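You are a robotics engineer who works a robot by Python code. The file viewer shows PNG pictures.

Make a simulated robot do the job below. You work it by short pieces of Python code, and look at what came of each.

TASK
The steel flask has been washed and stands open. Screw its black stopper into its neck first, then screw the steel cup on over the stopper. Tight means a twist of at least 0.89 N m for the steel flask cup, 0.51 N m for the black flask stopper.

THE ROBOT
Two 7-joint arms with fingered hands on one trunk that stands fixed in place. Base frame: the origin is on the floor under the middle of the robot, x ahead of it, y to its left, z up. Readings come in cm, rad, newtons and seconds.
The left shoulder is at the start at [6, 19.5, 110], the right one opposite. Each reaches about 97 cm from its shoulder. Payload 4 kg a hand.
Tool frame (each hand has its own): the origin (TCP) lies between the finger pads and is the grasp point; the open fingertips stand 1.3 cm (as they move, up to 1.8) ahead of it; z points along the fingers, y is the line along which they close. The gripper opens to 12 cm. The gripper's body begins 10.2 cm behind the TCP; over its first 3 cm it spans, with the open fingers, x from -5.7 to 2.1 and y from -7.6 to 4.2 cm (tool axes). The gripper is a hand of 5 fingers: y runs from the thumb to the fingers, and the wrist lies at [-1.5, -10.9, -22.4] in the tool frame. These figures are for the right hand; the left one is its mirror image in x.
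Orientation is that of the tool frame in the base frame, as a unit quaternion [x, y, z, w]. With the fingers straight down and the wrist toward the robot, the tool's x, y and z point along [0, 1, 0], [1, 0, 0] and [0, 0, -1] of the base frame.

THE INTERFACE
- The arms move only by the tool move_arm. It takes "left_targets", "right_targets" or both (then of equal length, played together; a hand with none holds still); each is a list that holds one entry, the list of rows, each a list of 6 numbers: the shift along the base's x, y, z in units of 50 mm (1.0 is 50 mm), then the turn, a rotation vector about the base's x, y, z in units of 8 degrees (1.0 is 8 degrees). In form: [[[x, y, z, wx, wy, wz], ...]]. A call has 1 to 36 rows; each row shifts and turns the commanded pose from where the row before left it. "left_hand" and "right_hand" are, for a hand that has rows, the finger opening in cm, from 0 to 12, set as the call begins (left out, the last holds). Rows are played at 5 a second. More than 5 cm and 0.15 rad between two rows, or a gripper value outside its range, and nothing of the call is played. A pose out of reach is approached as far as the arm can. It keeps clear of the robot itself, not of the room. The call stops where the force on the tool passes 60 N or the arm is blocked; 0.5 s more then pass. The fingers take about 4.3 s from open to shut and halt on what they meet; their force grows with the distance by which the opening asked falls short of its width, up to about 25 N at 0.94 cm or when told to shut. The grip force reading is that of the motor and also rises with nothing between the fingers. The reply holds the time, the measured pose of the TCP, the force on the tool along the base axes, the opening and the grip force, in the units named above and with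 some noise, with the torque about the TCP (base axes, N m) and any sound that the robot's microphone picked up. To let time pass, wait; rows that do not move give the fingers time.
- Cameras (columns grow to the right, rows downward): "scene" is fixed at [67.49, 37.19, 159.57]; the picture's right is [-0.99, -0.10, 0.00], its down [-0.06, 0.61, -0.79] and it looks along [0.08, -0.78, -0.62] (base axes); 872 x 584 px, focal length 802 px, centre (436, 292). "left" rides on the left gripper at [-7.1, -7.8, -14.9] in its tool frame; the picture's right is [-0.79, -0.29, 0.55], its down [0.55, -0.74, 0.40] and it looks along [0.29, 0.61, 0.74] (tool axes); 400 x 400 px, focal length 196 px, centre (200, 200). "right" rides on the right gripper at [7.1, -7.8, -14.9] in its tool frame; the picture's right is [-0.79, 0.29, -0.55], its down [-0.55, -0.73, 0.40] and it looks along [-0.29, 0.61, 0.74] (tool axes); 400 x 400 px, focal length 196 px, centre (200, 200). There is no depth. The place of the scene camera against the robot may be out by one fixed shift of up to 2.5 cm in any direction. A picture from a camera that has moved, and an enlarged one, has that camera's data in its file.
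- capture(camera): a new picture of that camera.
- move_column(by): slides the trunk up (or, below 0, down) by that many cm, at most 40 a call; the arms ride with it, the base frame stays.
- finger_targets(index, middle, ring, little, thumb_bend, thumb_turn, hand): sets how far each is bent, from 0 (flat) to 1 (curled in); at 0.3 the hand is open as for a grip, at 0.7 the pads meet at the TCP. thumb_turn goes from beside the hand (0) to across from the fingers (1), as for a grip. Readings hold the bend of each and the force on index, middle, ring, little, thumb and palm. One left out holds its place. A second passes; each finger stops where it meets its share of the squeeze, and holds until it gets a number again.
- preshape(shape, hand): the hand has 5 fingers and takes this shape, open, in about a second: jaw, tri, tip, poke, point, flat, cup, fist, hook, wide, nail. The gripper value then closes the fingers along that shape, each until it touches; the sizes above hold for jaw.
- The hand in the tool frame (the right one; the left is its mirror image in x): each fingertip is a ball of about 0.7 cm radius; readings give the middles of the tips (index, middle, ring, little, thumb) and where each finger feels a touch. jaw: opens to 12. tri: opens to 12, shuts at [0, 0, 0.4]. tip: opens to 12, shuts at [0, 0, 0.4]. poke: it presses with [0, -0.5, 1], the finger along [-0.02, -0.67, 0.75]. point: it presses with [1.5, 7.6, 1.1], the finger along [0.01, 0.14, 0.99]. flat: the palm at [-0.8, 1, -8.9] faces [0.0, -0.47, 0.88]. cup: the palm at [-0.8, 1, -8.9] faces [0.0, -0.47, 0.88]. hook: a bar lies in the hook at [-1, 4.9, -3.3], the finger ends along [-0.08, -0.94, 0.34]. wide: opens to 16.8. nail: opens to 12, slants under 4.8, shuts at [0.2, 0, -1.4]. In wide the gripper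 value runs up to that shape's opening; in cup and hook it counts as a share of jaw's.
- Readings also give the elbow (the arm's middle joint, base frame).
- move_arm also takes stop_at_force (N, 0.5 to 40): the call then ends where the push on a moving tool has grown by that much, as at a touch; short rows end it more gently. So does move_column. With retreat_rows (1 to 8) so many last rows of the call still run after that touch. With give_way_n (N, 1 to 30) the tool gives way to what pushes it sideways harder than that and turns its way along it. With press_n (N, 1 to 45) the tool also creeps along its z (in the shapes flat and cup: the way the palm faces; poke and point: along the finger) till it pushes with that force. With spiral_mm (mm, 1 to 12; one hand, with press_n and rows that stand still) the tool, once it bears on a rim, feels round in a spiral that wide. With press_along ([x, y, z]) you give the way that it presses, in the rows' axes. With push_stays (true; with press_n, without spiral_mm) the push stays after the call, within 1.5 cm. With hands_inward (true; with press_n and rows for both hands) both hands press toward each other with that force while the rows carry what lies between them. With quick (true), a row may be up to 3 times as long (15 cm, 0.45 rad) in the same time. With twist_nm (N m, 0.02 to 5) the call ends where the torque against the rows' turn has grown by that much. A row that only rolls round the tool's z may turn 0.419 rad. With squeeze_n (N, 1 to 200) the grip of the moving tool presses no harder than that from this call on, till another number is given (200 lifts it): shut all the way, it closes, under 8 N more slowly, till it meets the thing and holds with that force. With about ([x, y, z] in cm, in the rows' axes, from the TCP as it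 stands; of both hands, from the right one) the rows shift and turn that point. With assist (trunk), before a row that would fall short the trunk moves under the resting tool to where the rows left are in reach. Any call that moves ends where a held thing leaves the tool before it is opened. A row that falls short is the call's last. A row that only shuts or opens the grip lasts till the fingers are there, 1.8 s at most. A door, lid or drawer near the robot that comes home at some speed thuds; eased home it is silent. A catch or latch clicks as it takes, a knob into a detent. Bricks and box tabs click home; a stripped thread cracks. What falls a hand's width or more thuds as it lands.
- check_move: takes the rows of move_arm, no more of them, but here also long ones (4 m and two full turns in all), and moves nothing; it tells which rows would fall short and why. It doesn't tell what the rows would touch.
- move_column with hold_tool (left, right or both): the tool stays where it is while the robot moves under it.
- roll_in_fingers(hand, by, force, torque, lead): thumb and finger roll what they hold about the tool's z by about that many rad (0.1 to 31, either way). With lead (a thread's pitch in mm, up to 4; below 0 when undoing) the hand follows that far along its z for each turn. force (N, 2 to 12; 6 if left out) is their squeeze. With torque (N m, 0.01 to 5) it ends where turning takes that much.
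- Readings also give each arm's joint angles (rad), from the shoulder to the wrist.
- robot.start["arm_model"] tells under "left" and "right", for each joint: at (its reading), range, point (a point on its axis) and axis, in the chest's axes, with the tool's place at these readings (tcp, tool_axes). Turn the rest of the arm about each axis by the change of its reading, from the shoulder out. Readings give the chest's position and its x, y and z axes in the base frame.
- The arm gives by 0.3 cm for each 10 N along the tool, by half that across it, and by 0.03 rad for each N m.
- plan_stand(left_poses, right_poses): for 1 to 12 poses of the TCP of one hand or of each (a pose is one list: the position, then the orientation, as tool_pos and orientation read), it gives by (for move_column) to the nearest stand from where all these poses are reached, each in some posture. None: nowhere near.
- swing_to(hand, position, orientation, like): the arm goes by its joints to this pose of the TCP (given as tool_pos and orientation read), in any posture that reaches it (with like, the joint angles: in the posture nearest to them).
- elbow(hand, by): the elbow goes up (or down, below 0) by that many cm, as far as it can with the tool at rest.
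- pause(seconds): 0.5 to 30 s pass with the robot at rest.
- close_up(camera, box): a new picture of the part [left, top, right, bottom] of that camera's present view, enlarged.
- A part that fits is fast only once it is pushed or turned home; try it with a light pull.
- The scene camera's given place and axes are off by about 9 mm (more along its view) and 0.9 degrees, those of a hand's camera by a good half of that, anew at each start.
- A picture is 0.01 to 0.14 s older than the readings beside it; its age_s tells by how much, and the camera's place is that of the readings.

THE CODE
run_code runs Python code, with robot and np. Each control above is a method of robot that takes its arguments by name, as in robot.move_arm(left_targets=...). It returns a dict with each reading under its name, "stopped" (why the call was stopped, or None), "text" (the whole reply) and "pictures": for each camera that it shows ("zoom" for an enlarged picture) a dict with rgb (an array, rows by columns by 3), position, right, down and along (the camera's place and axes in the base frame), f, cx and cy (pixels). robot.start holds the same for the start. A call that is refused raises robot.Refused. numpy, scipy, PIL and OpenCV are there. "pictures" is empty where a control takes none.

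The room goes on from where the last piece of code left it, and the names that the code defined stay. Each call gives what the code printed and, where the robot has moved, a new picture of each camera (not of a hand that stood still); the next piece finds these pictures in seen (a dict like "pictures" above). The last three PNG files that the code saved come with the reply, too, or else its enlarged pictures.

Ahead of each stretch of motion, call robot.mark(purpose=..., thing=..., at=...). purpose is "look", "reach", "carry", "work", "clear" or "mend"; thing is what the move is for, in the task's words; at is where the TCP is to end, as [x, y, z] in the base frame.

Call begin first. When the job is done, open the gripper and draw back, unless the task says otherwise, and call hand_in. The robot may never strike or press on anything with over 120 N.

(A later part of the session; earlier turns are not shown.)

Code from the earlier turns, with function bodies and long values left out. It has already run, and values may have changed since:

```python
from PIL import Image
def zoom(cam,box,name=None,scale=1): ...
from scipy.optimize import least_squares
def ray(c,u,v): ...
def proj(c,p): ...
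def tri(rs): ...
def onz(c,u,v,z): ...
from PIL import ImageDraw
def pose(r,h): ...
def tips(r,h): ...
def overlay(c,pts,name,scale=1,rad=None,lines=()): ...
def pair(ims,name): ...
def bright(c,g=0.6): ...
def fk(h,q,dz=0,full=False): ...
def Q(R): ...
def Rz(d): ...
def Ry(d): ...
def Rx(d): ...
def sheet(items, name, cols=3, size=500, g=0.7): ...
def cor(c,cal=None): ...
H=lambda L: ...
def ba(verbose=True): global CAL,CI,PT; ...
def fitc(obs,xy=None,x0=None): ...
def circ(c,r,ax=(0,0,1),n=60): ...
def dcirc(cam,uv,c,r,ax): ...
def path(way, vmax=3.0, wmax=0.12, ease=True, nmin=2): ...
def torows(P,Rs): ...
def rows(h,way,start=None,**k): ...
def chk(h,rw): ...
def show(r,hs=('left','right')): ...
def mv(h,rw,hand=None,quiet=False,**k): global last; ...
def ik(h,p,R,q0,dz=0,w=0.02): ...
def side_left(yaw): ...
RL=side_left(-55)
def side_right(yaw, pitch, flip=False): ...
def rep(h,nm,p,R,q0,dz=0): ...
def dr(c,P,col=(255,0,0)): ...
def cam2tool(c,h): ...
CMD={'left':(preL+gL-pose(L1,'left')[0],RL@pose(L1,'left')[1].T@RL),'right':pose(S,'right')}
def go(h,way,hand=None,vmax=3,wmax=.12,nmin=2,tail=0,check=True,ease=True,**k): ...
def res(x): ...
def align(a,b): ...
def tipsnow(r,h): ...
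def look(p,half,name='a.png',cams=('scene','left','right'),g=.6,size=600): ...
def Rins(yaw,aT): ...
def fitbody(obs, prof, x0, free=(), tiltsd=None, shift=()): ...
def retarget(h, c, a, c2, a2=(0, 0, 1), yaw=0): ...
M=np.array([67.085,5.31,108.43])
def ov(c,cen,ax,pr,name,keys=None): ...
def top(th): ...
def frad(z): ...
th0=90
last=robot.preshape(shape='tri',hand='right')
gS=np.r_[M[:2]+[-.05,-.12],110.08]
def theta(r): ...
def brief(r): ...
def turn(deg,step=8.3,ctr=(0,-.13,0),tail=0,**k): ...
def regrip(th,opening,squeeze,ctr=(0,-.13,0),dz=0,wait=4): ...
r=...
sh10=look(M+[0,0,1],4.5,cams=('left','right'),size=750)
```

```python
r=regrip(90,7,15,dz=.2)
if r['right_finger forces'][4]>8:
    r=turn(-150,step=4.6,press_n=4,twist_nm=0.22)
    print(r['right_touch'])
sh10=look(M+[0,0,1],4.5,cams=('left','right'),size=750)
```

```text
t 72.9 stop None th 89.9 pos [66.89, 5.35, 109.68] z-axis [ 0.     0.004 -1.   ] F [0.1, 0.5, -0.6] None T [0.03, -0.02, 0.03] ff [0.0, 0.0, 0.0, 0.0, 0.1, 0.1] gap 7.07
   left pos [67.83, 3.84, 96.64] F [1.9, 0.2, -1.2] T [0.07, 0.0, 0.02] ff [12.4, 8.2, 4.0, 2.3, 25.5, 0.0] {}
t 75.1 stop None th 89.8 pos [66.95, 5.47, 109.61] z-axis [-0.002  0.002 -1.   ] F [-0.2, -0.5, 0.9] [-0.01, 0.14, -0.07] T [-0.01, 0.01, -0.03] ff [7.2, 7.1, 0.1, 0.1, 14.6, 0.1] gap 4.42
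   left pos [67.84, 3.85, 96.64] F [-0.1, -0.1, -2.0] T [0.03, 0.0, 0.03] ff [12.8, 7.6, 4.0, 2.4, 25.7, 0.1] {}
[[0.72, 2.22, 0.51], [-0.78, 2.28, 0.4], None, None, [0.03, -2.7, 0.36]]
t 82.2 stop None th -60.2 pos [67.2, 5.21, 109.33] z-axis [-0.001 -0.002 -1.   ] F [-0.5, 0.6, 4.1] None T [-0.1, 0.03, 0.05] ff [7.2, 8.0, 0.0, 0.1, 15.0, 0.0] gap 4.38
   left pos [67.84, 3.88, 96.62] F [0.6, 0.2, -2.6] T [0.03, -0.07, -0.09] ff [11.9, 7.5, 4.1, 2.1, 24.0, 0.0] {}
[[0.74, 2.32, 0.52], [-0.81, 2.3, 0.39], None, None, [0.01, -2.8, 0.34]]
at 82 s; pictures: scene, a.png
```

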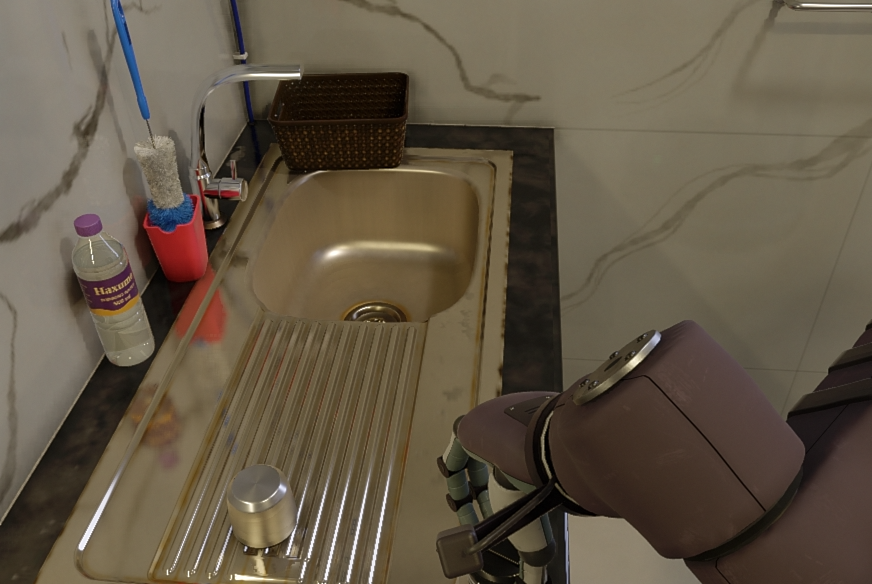

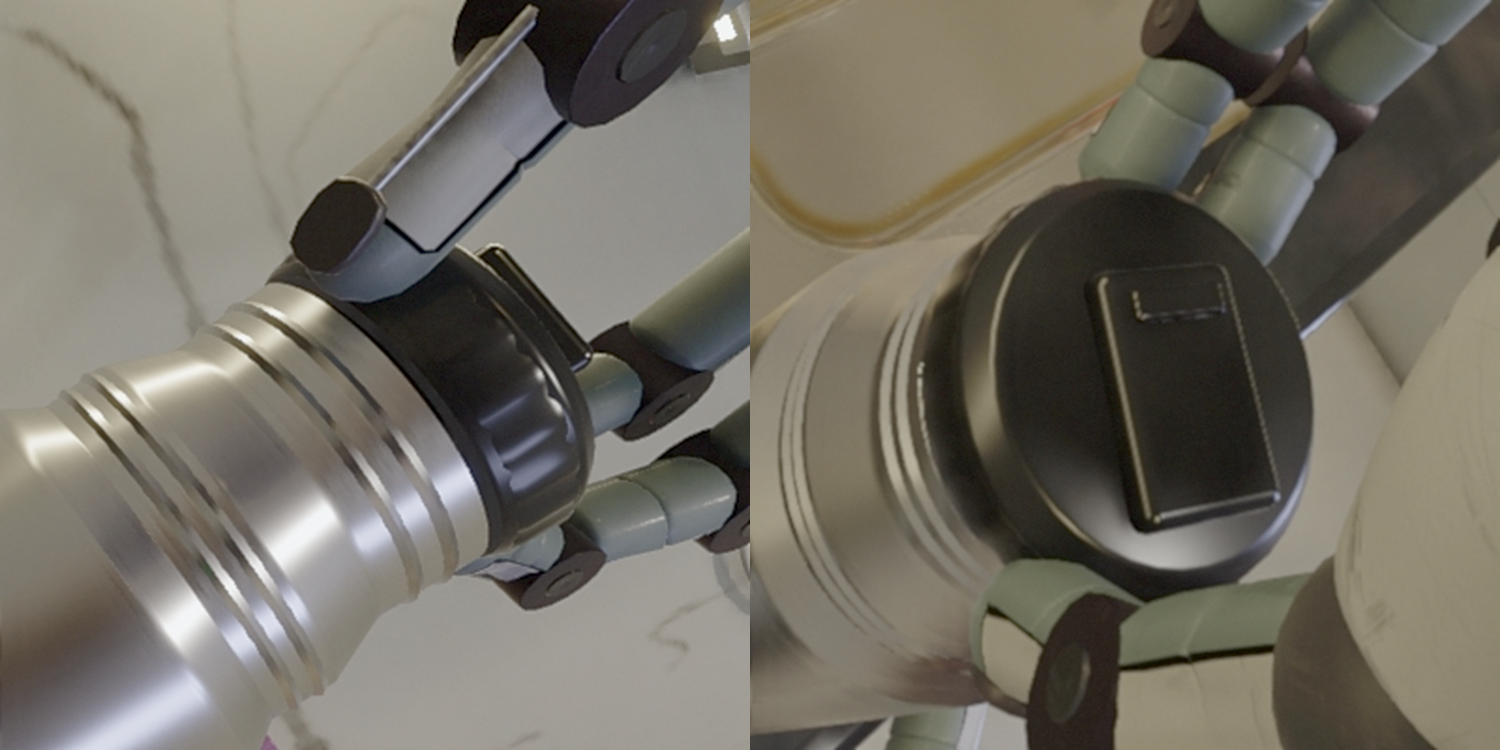

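```python
r=regrip(60,7,25,dz=.42)
sA=look(M+[0,0,1],4.5,'b.png',cams=('left','right'),size=750)
if r['right_finger forces'][4]>12:
    r=turn(-108,step=3,press_n=4,twist_nm=0.35)
    print(r['right_touch'])
sh10=look(M+[0,0,1],4.5,cams=('left','right'),size=750)
```

```text
t 86.5 stop None th 59.7 pos [67.0, 5.29, 109.51] z-axis [ 0.001 -0.002 -1.   ] F [0.0, -0.5, -0.9] None T [-0.02, 0.02, 0.03] ff [0.0, 0.1, 0.0, 0.0, 0.0, 0.0] gap 7.08
   left pos [67.82, 3.85, 96.63] F [-0.1, 0.3, -1.1] T [0.0, -0.05, 0.0] ff [11.6, 7.3, 4.1, 2.0, 24.0, 0.0] {}
t 88.8 stop None th 59.6 pos [67.16, 5.36, 109.51] z-axis [-0.002 -0.001 -1.   ] F [0.4, 0.0, -0.3] [-0.01, -0.03, -0.02] T [0.04, -0.01, -0.04] ff [11.8, 11.1, 0.0, 0.1, 23.1, 0.0] gap 4.08
   left pos [67.85, 3.84, 96.63] F [-0.7, 0.4, -1.3] T [0.07, -0.04, 0.01] ff [11.9, 7.2, 4.1, 2.1, 24.9, 0.0] {}
[[0.76, 2.32, 0.48], [-0.7, 2.26, 0.39], None, None, [0.04, -2.69, 0.38]]
t 97.4 stop None th -47.4 pos [66.91, 5.55, 109.43] z-axis [-0.004  0.011 -1.   ] F [-2.3, 6.1, 4.9] None T [0.36, 0.29, 0.32] ff [12.9, 10.7, 0.1, 0.0, 29.5, 0.1] gap 3.87
   left pos [67.89, 3.47, 96.7] F [4.4, -7.0, -3.5] T [0.07, -0.22, -0.32] ff [14.3, 0.8, 1.7, 5.5, 17.9, 0.0] {}
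[[0.66, 2.25, 0.53], [-0.83, 2.32, 0.52], None, None, [-0.14, -2.67, 0.47]]
at 97 s; pictures: scene, right, left, b.png, a.png
```

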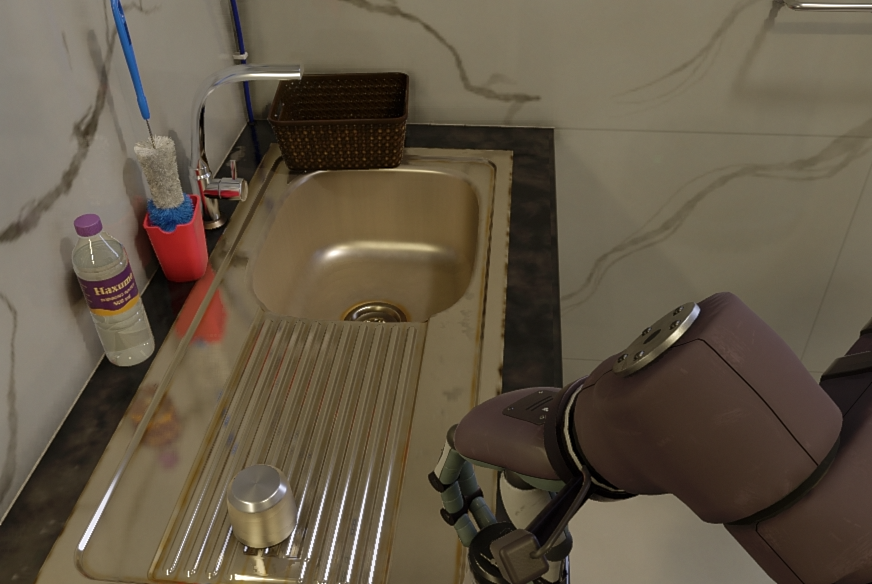

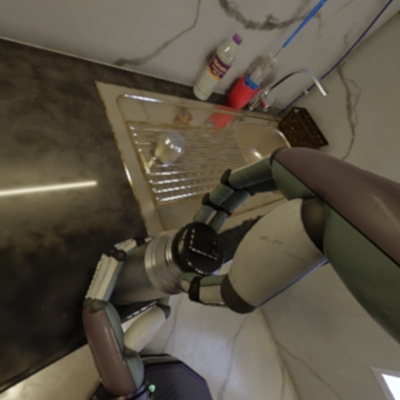

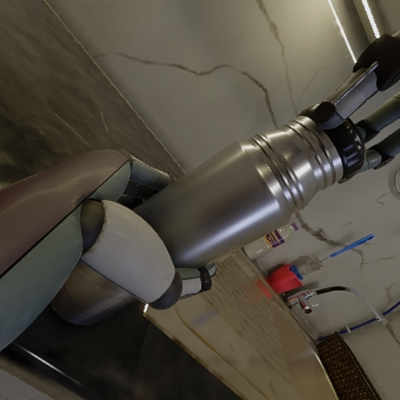

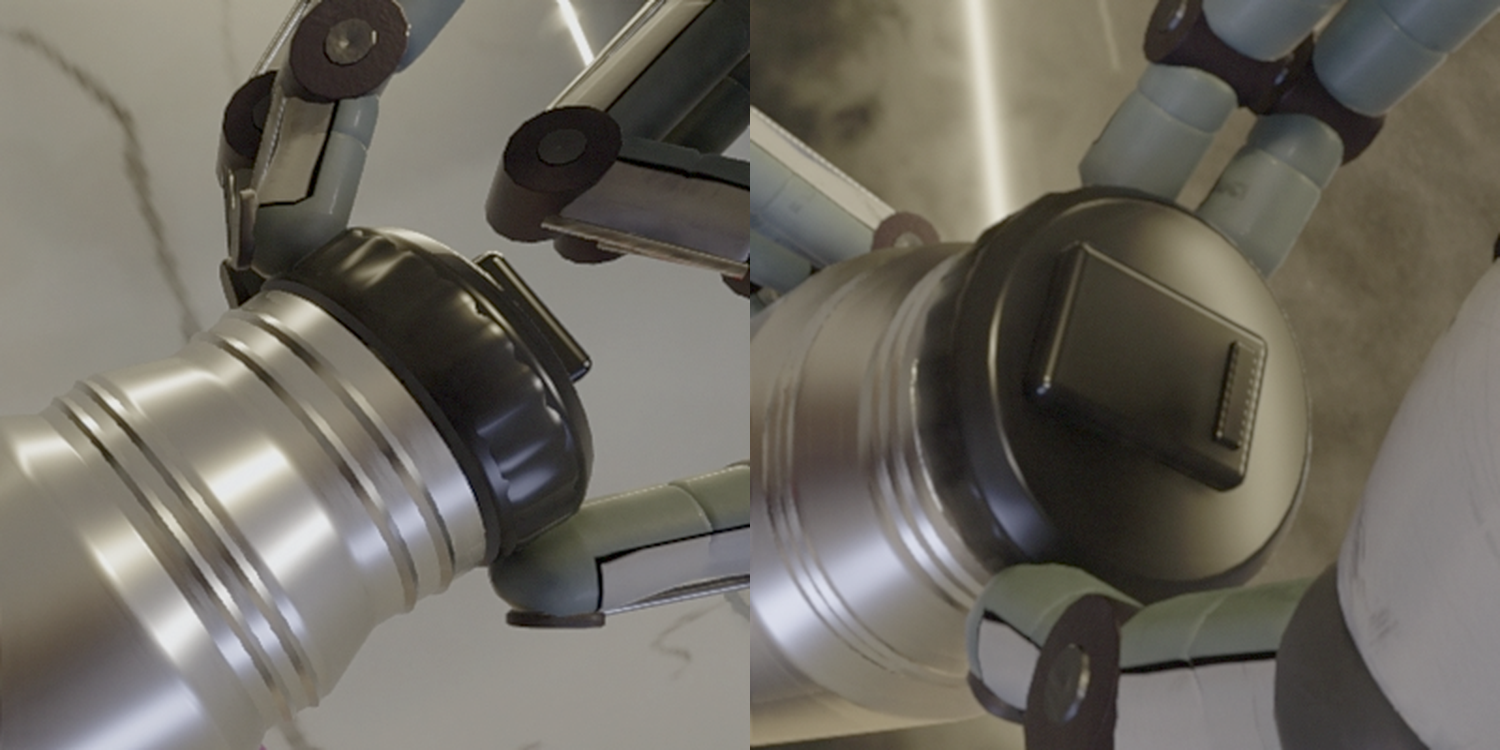

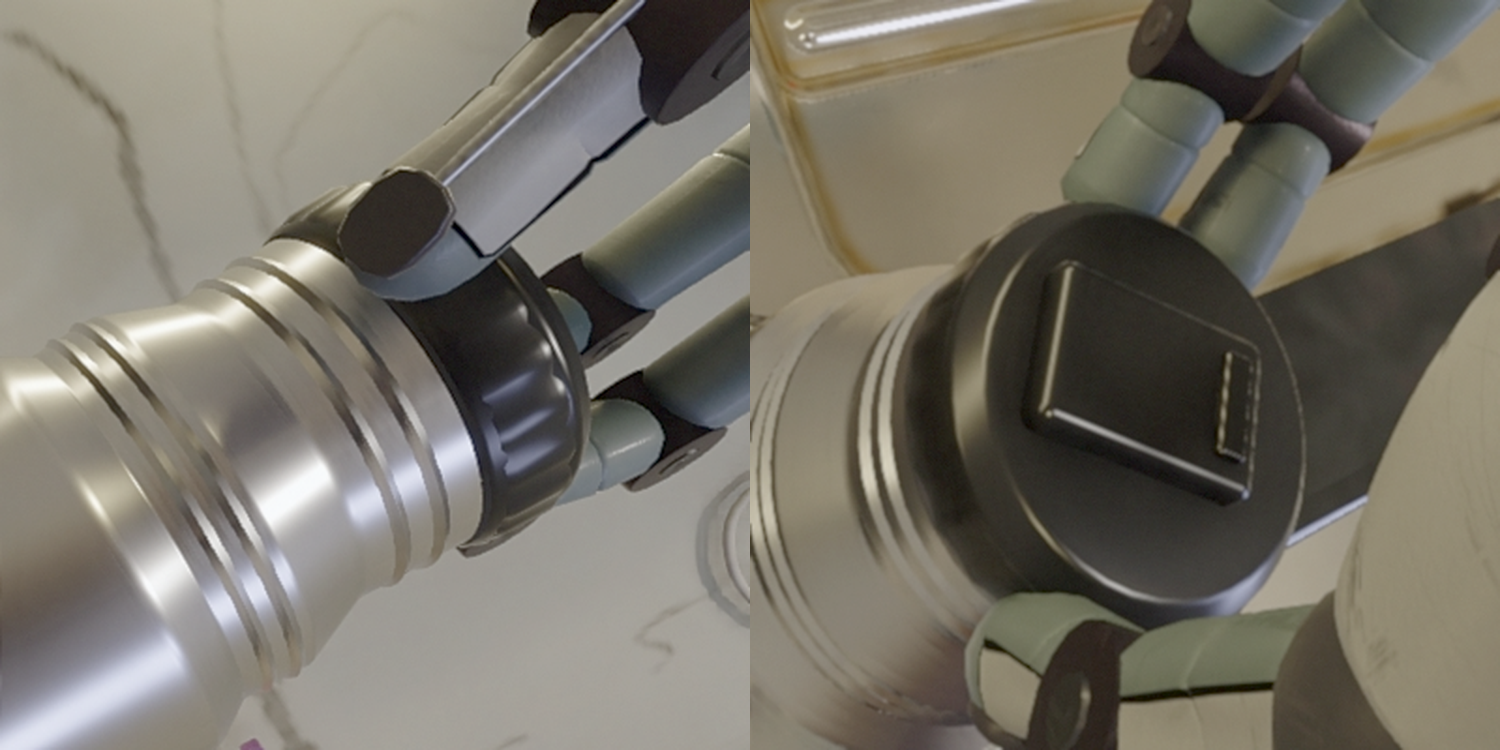

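```python
show(last)
sB=sheet([('right',140,300,85),('left',190,230,160)],'a.png',cols=2,size=900,g=.55)
im=Image.open('a.png');d=ImageDraw.Draw(im)
for c in sB:
    dr(c,circ(np.r_[M[:2],86.3],3.38));dr(c,circ(np.r_[M[:2],104.2],3.38));dr(c,tips(last,'left'),(0,255,0))
im.save('a.png')
```

```text
t 97.4 stopped None [] chest [0.19, 0.02, 109.98]
  left_tool_pos [67.89, 3.47, 96.7]
  left_orientation [0.331, 0.623, -0.332, 0.626]
  left_wrist_force [4.4, -7.0, -3.5]
  left_ft_torque [0.07, -0.22, -0.32]
  left_finger_gap 3.33
  left_grip_force 24.8
  left_shape jaw
  left_bend [0.6, 0.62, 0.6, 0.53, 0.57, 1.0]
  left_finger forces [14.3, 0.8, 1.7, 5.5, 17.9, 0.0]
  left_fingertips [[-0.71, 2.36, 0.39], [1.18, 1.96, 0.22], [2.84, 2.41, -0.07], [4.24, 3.75, -1.43], [-0.02, -1.99, 0.1]]
  left_touch [[-0.89, 3.61, -1.92], [1.15, 1.73, -0.18], [2.86, 2.5, -0.9], [4.24, 3.56, -2.32], [-0.02, -2.85, -2.88]]
  left_joint angles [-0.646, 1.127, -0.581, 2.073, 0.0, -1.438, 1.759]
  left_elbow [33.37, 6.5, 127.92]
  right_tool_pos [66.91, 5.55, 109.43]
  right_orientation [0.932, 0.363, 0.0, -0.006]
  right_wrist_force [-2.3, 6.1, 4.9]
  right_ft_torque [0.36, 0.29, 0.32]
  right_finger_gap 3.87
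  right_grip_force 25.3
  right_shape tri
  right_bend [0.57, 0.56, 1.0, 1.0, 0.58, 1.0]
  right_finger forces [12.9, 10.7, 0.1, 0.0, 29.5, 0.1]
  right_fingertips [[0.87, 2.61, 0.53], [-0.94, 2.69, 0.51], [-2.5, -0.59, -7.88], [-3.78, -0.75, -8.42], [-0.21, -3.15, 0.39]]
  right_touch [[0.66, 2.25, 0.53], [-0.83, 2.32, 0.52], None, None, [-0.14, -2.67, 0.47]]
  right_joint angles [-0.649, 0.857, 0.054, 1.25, -0.97, 1.377, 1.808]
  right_elbow [29.13, -9.66, 134.91]
  right joints allow a turn about the tool's z of [0.0, -2.793]
at 97 s; pictures: a.png
```

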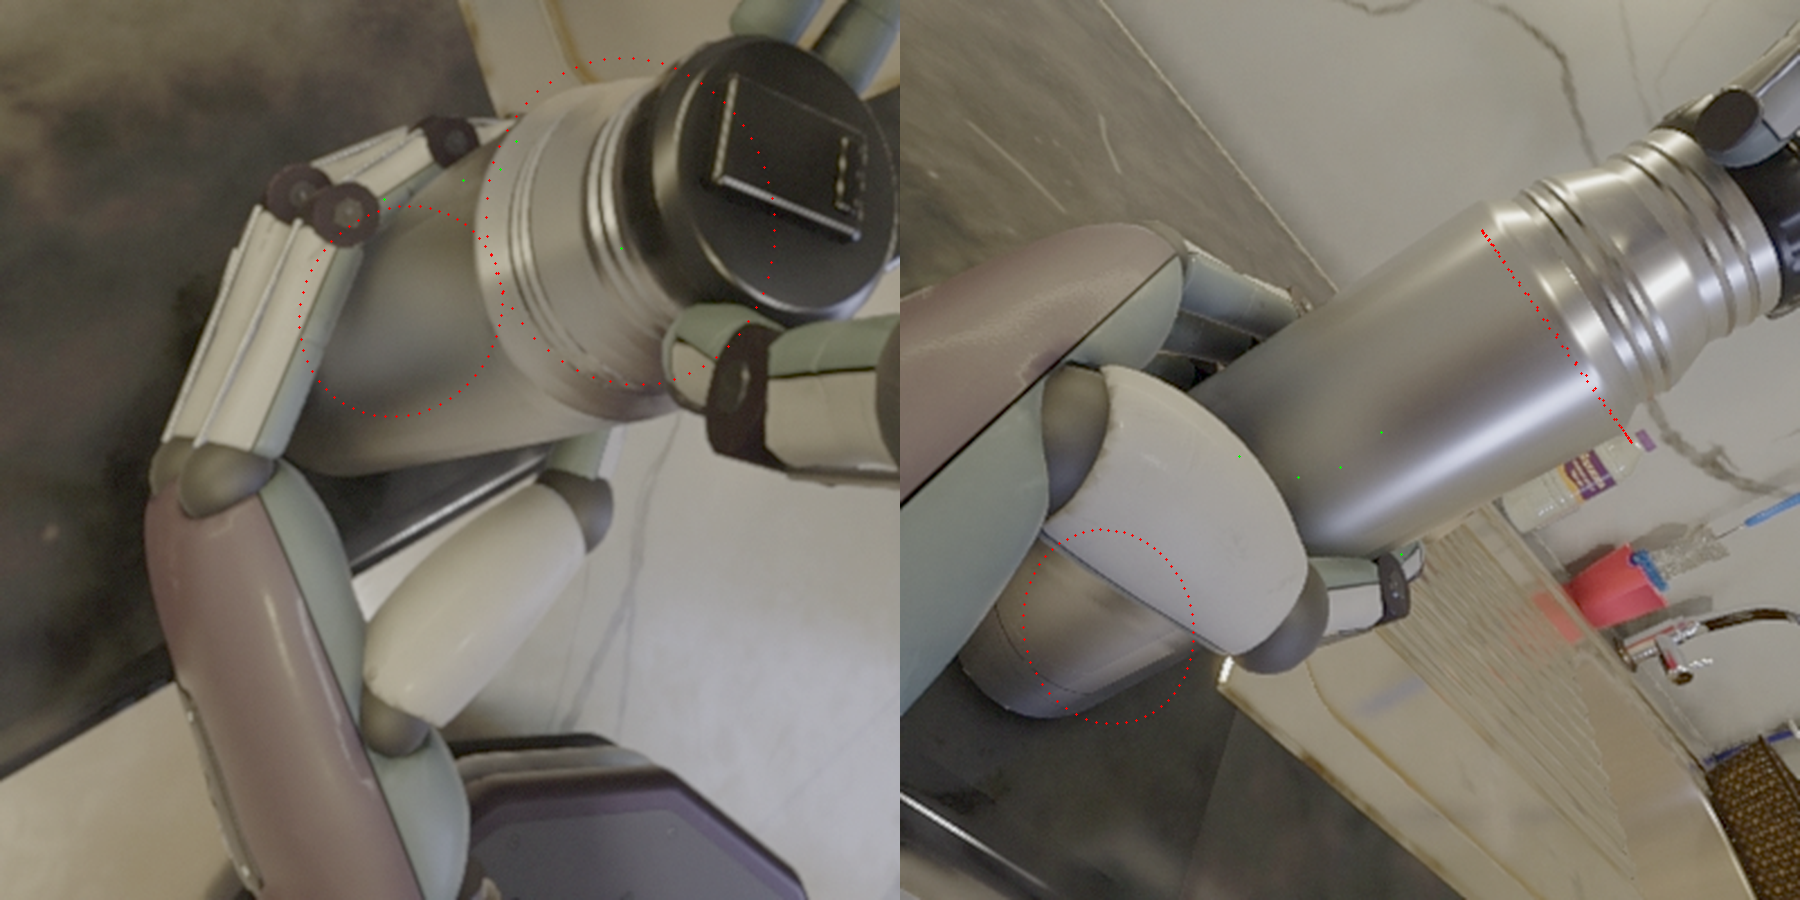

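```python
def silh(c,uv,p0,ax):
    o,d=ray(cor(c),*uv);n=np.cross(d,ax);return abs((o-p0)@n)/np.linalg.norm(n)
sil=[(sB[1],[(1480,203),(1400,252),(1300,314),(1210,370),(1630,440),(1560,473),(1480,510),(1410,543)]),(sB[0],[(560,441),(450,461),(380,473),(400,216),(470,160)])]
def res(x):
    ax=np.r_[x[2:4],1];ax/=np.linalg.norm(ax)
    return [silh(c,uv,np.r_[x[:2],96.7],ax)-3.38 for c,L in sil for uv in L]
s=least_squares(res,[65.7,7,.1,-.1]);print(s.x,s.fun)
ax=np.r_[s.x[2:],1];print('top',np.r_[s.x[:2],96.7]+ax*12.3,'base',np.r_[s.x[:2],96.7]-ax*9.9,np.degrees(np.arctan(np.linalg.norm(ax[:2]))))
pl,Rl=pose(last,'left');print('in left tool',Rl.T@(np.r_[s.x[:2],96.7]-pl))
FX=s.x.copy()
```

```text
[66.302  6.731  0.008 -0.097] [ 0.049  0.071  0.084  0.093  0.062  0.059  0.04   0.037 -0.147 -0.086
 -0.053 -0.237  0.036]
top [ 66.405   5.538 109.   ] base [66.218  7.691 86.8  ] 5.559741529298707
in left tool [-0.015  0.512 -3.591]
at 97 s; pictures: none, as the robot has not moved
```

```python
CMD['left']=(np.array([67.83,3.84,96.6]),RL)
tgt=CMD['left'][0]+[0.65,-1.5,0]
robot.mark(purpose='mend',thing='steel flask',at=[float(v) for v in tgt+RL[:,2]*2])
r=go('left',[(tgt,RL)],vmax=.3,tail=2)
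brief(r)
def flaskview():
    sB=sheet([('right',140,300,85),('left',190,230,160)],'a.png',cols=2,size=900,g=.55)
    im=Image.open('a.png');global d;d=ImageDraw.Draw(im)
    for c in sB:
        dr(c,circ(np.r_[M[:2],86.3],3.38));dr(c,circ(np.r_[M[:2],104.2],3.38));dr(c,tips(last,'left'),(0,255,0))
    im.save('a.png');return sB
sB=flaskview()
```

```text
t 99.6 stopped None [] chest [0.19, 0.04, 109.98]
  left_tool_pos [68.35, 2.54, 96.6]
  left_orientation [0.328, 0.623, -0.331, 0.629]
  left_wrist_force [-0.1, 1.7, -1.5]
  left_mean force [-0.16, 2.96, -1.9]
  left_ft_torque [-0.21, -0.25, -0.31]
  left_finger_gap 2.95
  left_grip_force 25.2
  left_shape jaw
  left_bend [0.61, 0.65, 0.61, 0.54, 0.59, 1.0]
  left_finger forces [17.6, 0.4, 2.3, 8.0, 23.7, 0.0]
  left_fingertips [[-0.51, 2.07, 0.43], [1.12, 1.55, 0.37], [2.8, 2.04, -0.15], [4.2, 3.47, -1.5], [-0.01, -1.9, 0.19]]
  left_touch [[-0.78, 3.47, -2.1], [1.13, 1.46, -0.27], [2.81, 2.42, -0.87], [4.32, 3.47, -2.18], [0.0, -2.8, -2.63]]
  left_joint angles [-0.651, 1.133, -0.56, 2.049, 0.023, -1.417, 1.747]
  left_elbow [33.45, 6.39, 127.83]
  left joints allow a turn about the tool's z of [1.571, -1.396]
t 99.6 stop None th -47.7 pos [67.13, 5.11, 109.39] z-axis [ 0.  0. -1.] F [0.5, -0.6, 3.0] [0.76, -0.88, 3.08] T [0.07, 0.07, 0.29] ff [14.5, 11.8, 0.0, 0.0, 24.3, 0.1] gap 3.86
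   left pos [68.35, 2.54, 96.6] F [-0.1, 1.7, -1.5] T [-0.21, -0.25, -0.31] ff [17.6, 0.4, 2.3, 8.0, 23.7, 0.0] {}
at 100 s; pictures: scene, right, left, a.png
```

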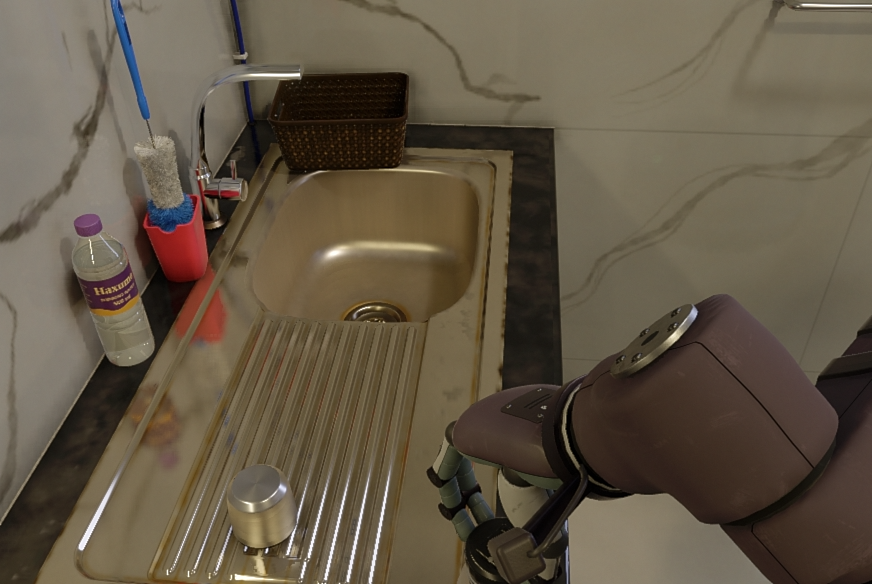

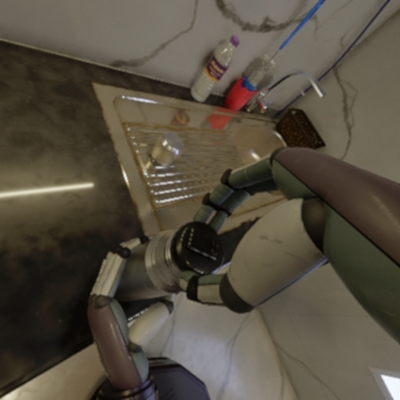

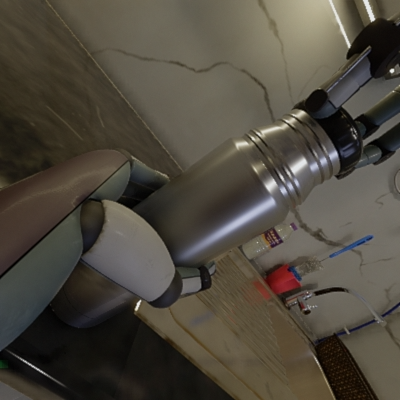

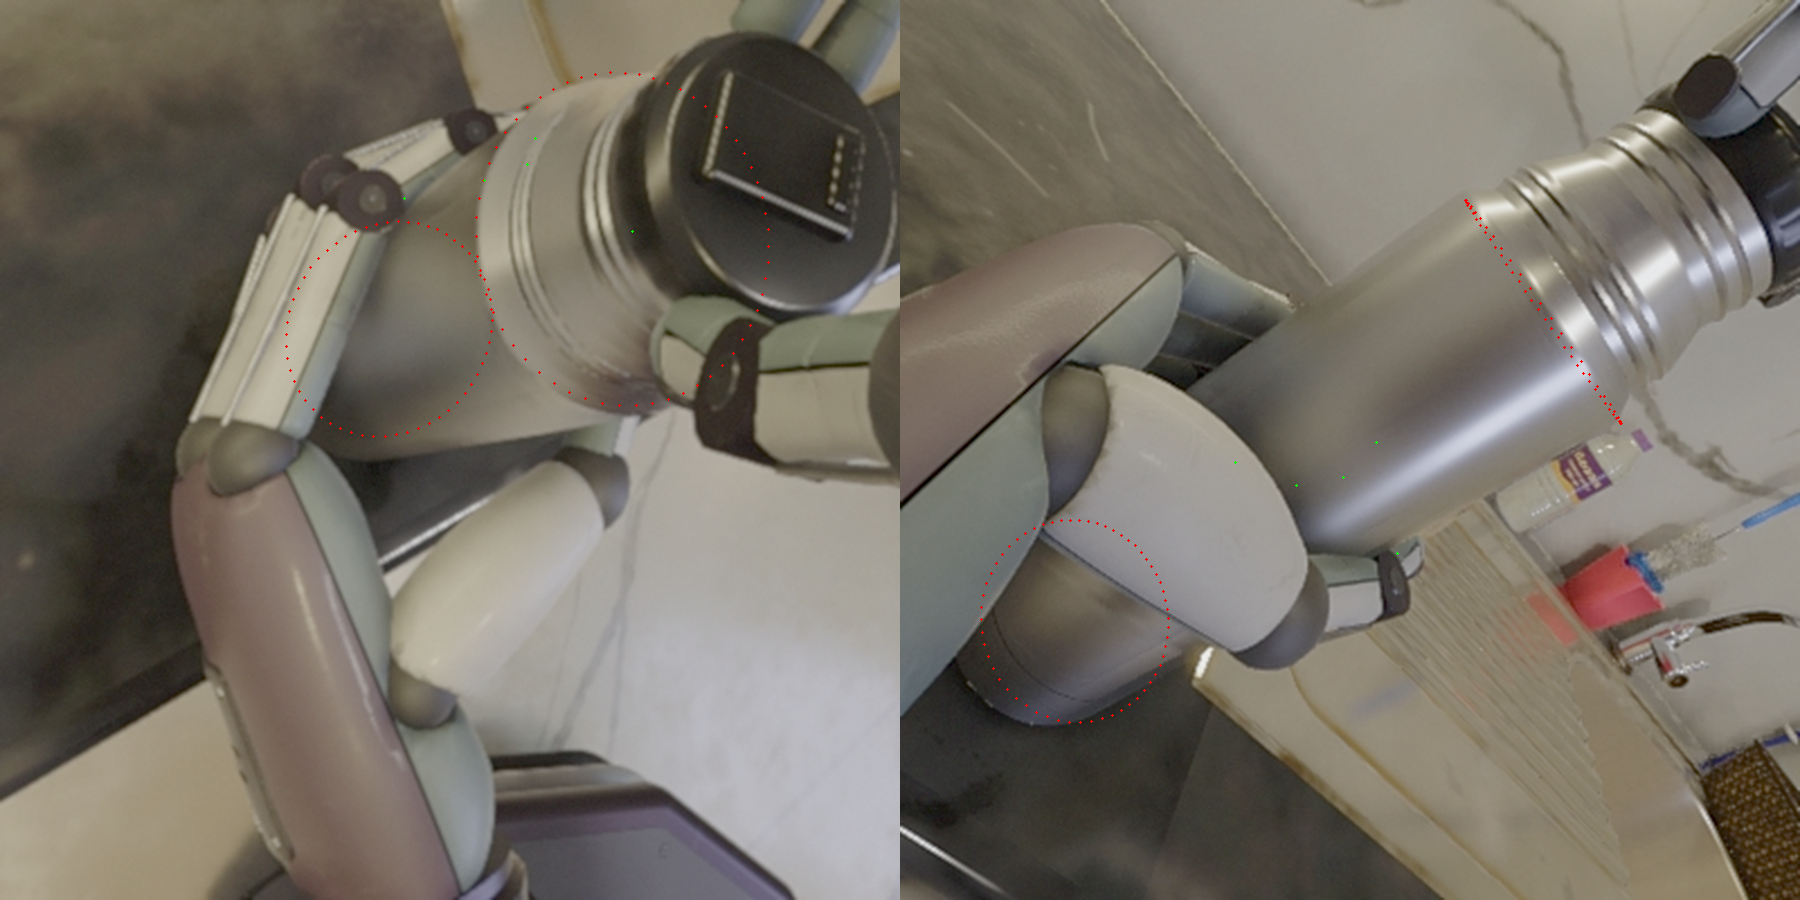

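```python
pl,Rl=pose(last,'left')
for nm,u,v,z in (('iMCP',253,457,97.9),('iPIP',368,200,98.3),('iDIP',473,131,98.1),('tCMC',425,697,97.3),('tMCP',590,478,96.9),('palm',358,520,97.3),('palm2',385,620,97.3),('thenar',450,520,97.2),('thenar2',520,472,97),('prox in',345,340,97.6)):
    print(nm,Rl.T@(onz(cor(sB[0]),u,v,z)-pl))
sil=[(sB[1],[(1462,196),(1400,238),(1300,307),(1210,372),(1622,428),(1560,461),(1480,503),(1410,539)]),(sB[0],[(560,428),(450,446),(380,458),(410,198),(470,150)])]
s=least_squares(res,FX);print(s.x,s.fun);print('in left tool',Rl.T@(np.r_[s.x[:2],96.7]-pl))
```

```text
iMCP [-1.387  3.352 -9.272]
iPIP [-1.736  4.789 -3.862]
iDIP [-1.508  3.726 -0.884]
tCMC [ -0.806  -2.765 -11.13 ]
tMCP [-0.355 -4.042 -5.752]
palm [-0.787  0.569 -9.149]
palm2 [ -0.799  -1.125 -10.381]
thenar [-0.678 -1.297 -8.192]
thenar2 [-0.463 -2.293 -6.543]
prox in [-1.061  3.177 -6.446]
[66.841  5.765  0.005 -0.047] [ 0.047  0.068  0.077  0.02   0.055  0.065  0.066  0.051 -0.054 -0.03
  0.006 -0.06   0.095]
in left tool [-0.133  0.582 -3.512]
at 100 s; pictures: none, as the robot has not moved
```

```python
def both(lw,rw,**k):
    global last
    n=max(len(lw),len(rw));lw=lw+[[0.]*6]*(n-len(lw));rw=rw+[[0.]*6]*(n-len(rw))
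    last=robot.move_arm(left_targets=[lw],right_targets=[rw],**k);brief(last);return last
dl=np.array([0.2,-0.65,0])
r=both([list(dl/15)+[0,0,0]]*3+[[0.]*6],[[0,0,0,0,0,5/8/3]]*3)
CMD['left']=(CMD['left'][0]+dl,RL)
r=mv('left',[[0.]*6]*6,hand=7.5,quiet=True);brief(r);print(r['left_fingertips'],r['right_touch'])
sB=flaskview()
```

```text
t 100.6 stop None th -43.0 pos [67.16, 5.06, 109.34] z-axis [-0.001  0.002 -1.   ] F [0.8, -3.4, 3.4] None T [-0.04, 0.0, 0.15] ff [14.8, 12.5, 0.0, 0.0, 23.6, 0.1] gap 3.87
   left pos [68.53, 2.07, 96.52] F [-1.1, 4.6, -0.3] T [-0.17, -0.05, -0.16] ff [16.2, 1.4, 1.2, 7.0, 22.5, 0.0] {}
t 104.3 stop None th -43.2 pos [67.18, 5.28, 109.44] z-axis [ 0.002  0.001 -1.   ] F [-0.4, -0.9, 2.6] [-0.3, -0.53, 2.66] T [-0.06, -0.03, -0.01] ff [13.9, 14.0, 0.0, 0.0, 26.6, 0.1] gap 3.91
   left pos [68.62, 1.84, 96.66] F [0.3, -0.1, -0.1] T [-0.01, -0.01, -0.01] ff [0.0, 0.0, 0.1, 0.1, 0.0, 0.0] {}
[[-0.53, 4.46, 0.51], [1.17, 4.38, 0.46], [2.78, 4.51, 0.02], [4.18, 4.8, -1.45], [0.02, -4.67, 0.38]] [[0.66, 2.28, 0.45], [-0.6, 2.25, 0.36], None, None, [-0.01, -2.75, 0.34]]
at 104 s; pictures: scene, right, left, a.png
```

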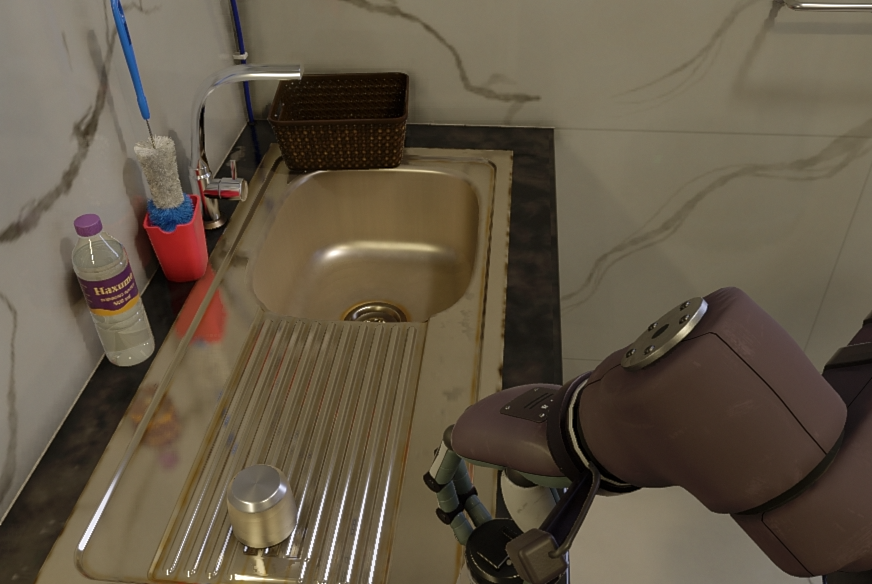

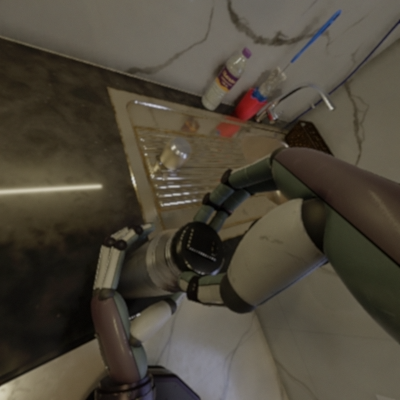

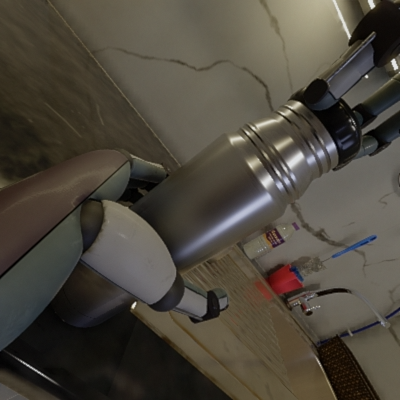

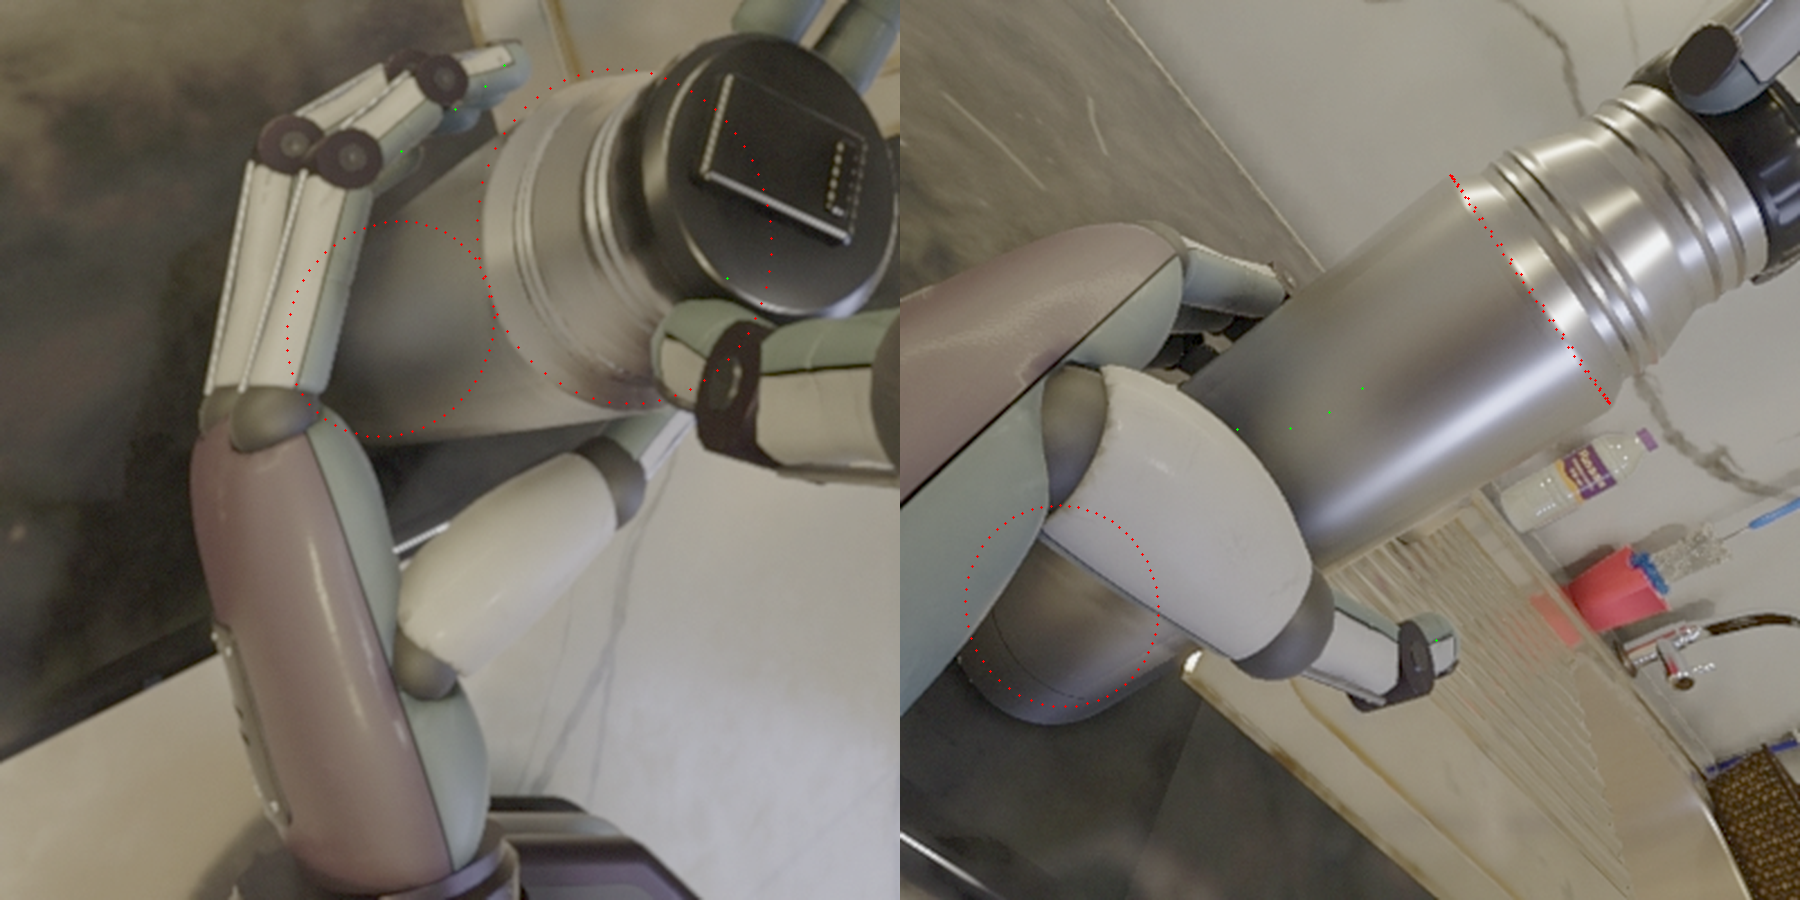

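```python
dl=RL[:,2]*0.45+RL[:,1]*0.1
R=pose(last,'right')[1];ctr=np.array([0,-.17,0]);sh=R@ctr-top(15)@ctr
rw=[[sh[0]/35,sh[1]/35,(0.1/5 if i==0 else 0),0,0,58/7/8] for i in range(7)]
r=both([list(dl/35)+[0,0,0]]*7+[[0.]*6],rw)
CMD['left']=(CMD['left'][0]+dl,RL)
sB=flaskview();Image.open('a.png').save('b.png')
r=mv('left',[[0.]*6]*4,hand=0,quiet=True,squeeze_n=200);brief(r);show(r,('left',))
sB=flaskview()
```

```text
t 106.5 stop None th 15.1 pos [67.13, 5.4, 109.29] z-axis [ 0.005  0.004 -1.   ] F [0.5, 0.3, -0.6] None T [0.05, -0.14, -0.02] ff [14.1, 13.7, 0.1, 0.1, 25.9, 0.1] gap 3.93
   left pos [69.05, 1.35, 96.56] F [0.0, 0.5, -0.2] T [0.03, -0.02, 0.01] ff [0.0, 0.1, 0.1, 0.1, 0.0, 0.0] {}
t 109.8 stop None th 15.0 pos [67.16, 5.4, 109.29] z-axis [ 0.002  0.003 -1.   ] F [1.3, 0.7, -0.4] [0.27, -0.03, 0.07] T [0.02, -0.02, -0.05] ff [14.1, 13.2, 0.0, 0.1, 25.2, 0.1] gap 3.94
   left pos [68.99, 1.2, 96.46] F [-0.6, -0.8, -0.1] T [0.01, -0.09, 0.08] ff [17.4, 10.4, 5.3, 1.8, 35.2, 0.1] {}
t 109.8 stopped None [] chest [0.21, 0.06, 110.0]
  left_tool_pos [68.99, 1.2, 96.46]
  left_orientation [0.324, 0.627, -0.327, 0.629]
  left_wrist_force [-0.6, -0.8, -0.1]
  left_mean force [0.07, -0.21, -0.02]
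  left_ft_torque [0.01, -0.09, 0.08]
  left_finger_gap 2.37
  left_grip_force 25.1
  left_shape jaw
  left_bend [0.64, 0.7, 0.67, 0.54, 0.61, 1.0]
  left_finger forces [17.4, 10.4, 5.3, 1.8, 35.2, 0.1]
  left_fingertips [[-0.55, 1.91, 0.22], [0.97, 0.71, 0.24], [2.68, 1.35, -0.11], [4.28, 3.42, -1.55], [-0.06, -1.44, 0.08]]
  left_touch [[-0.89, 3.85, -5.08], [1.14, 3.88, -5.1], [2.95, 3.36, -2.7], [4.26, 3.45, -2.54], [-0.04, -2.82, -3.77]]
  left_joint angles [-0.658, 1.134, -0.539, 2.019, 0.054, -1.379, 1.724]
  left_elbow [33.34, 5.89, 127.57]
  left joints allow a turn about the tool's z of [1.571, -1.396]
at 110 s; pictures: scene, right, left, b.png, a.png
```

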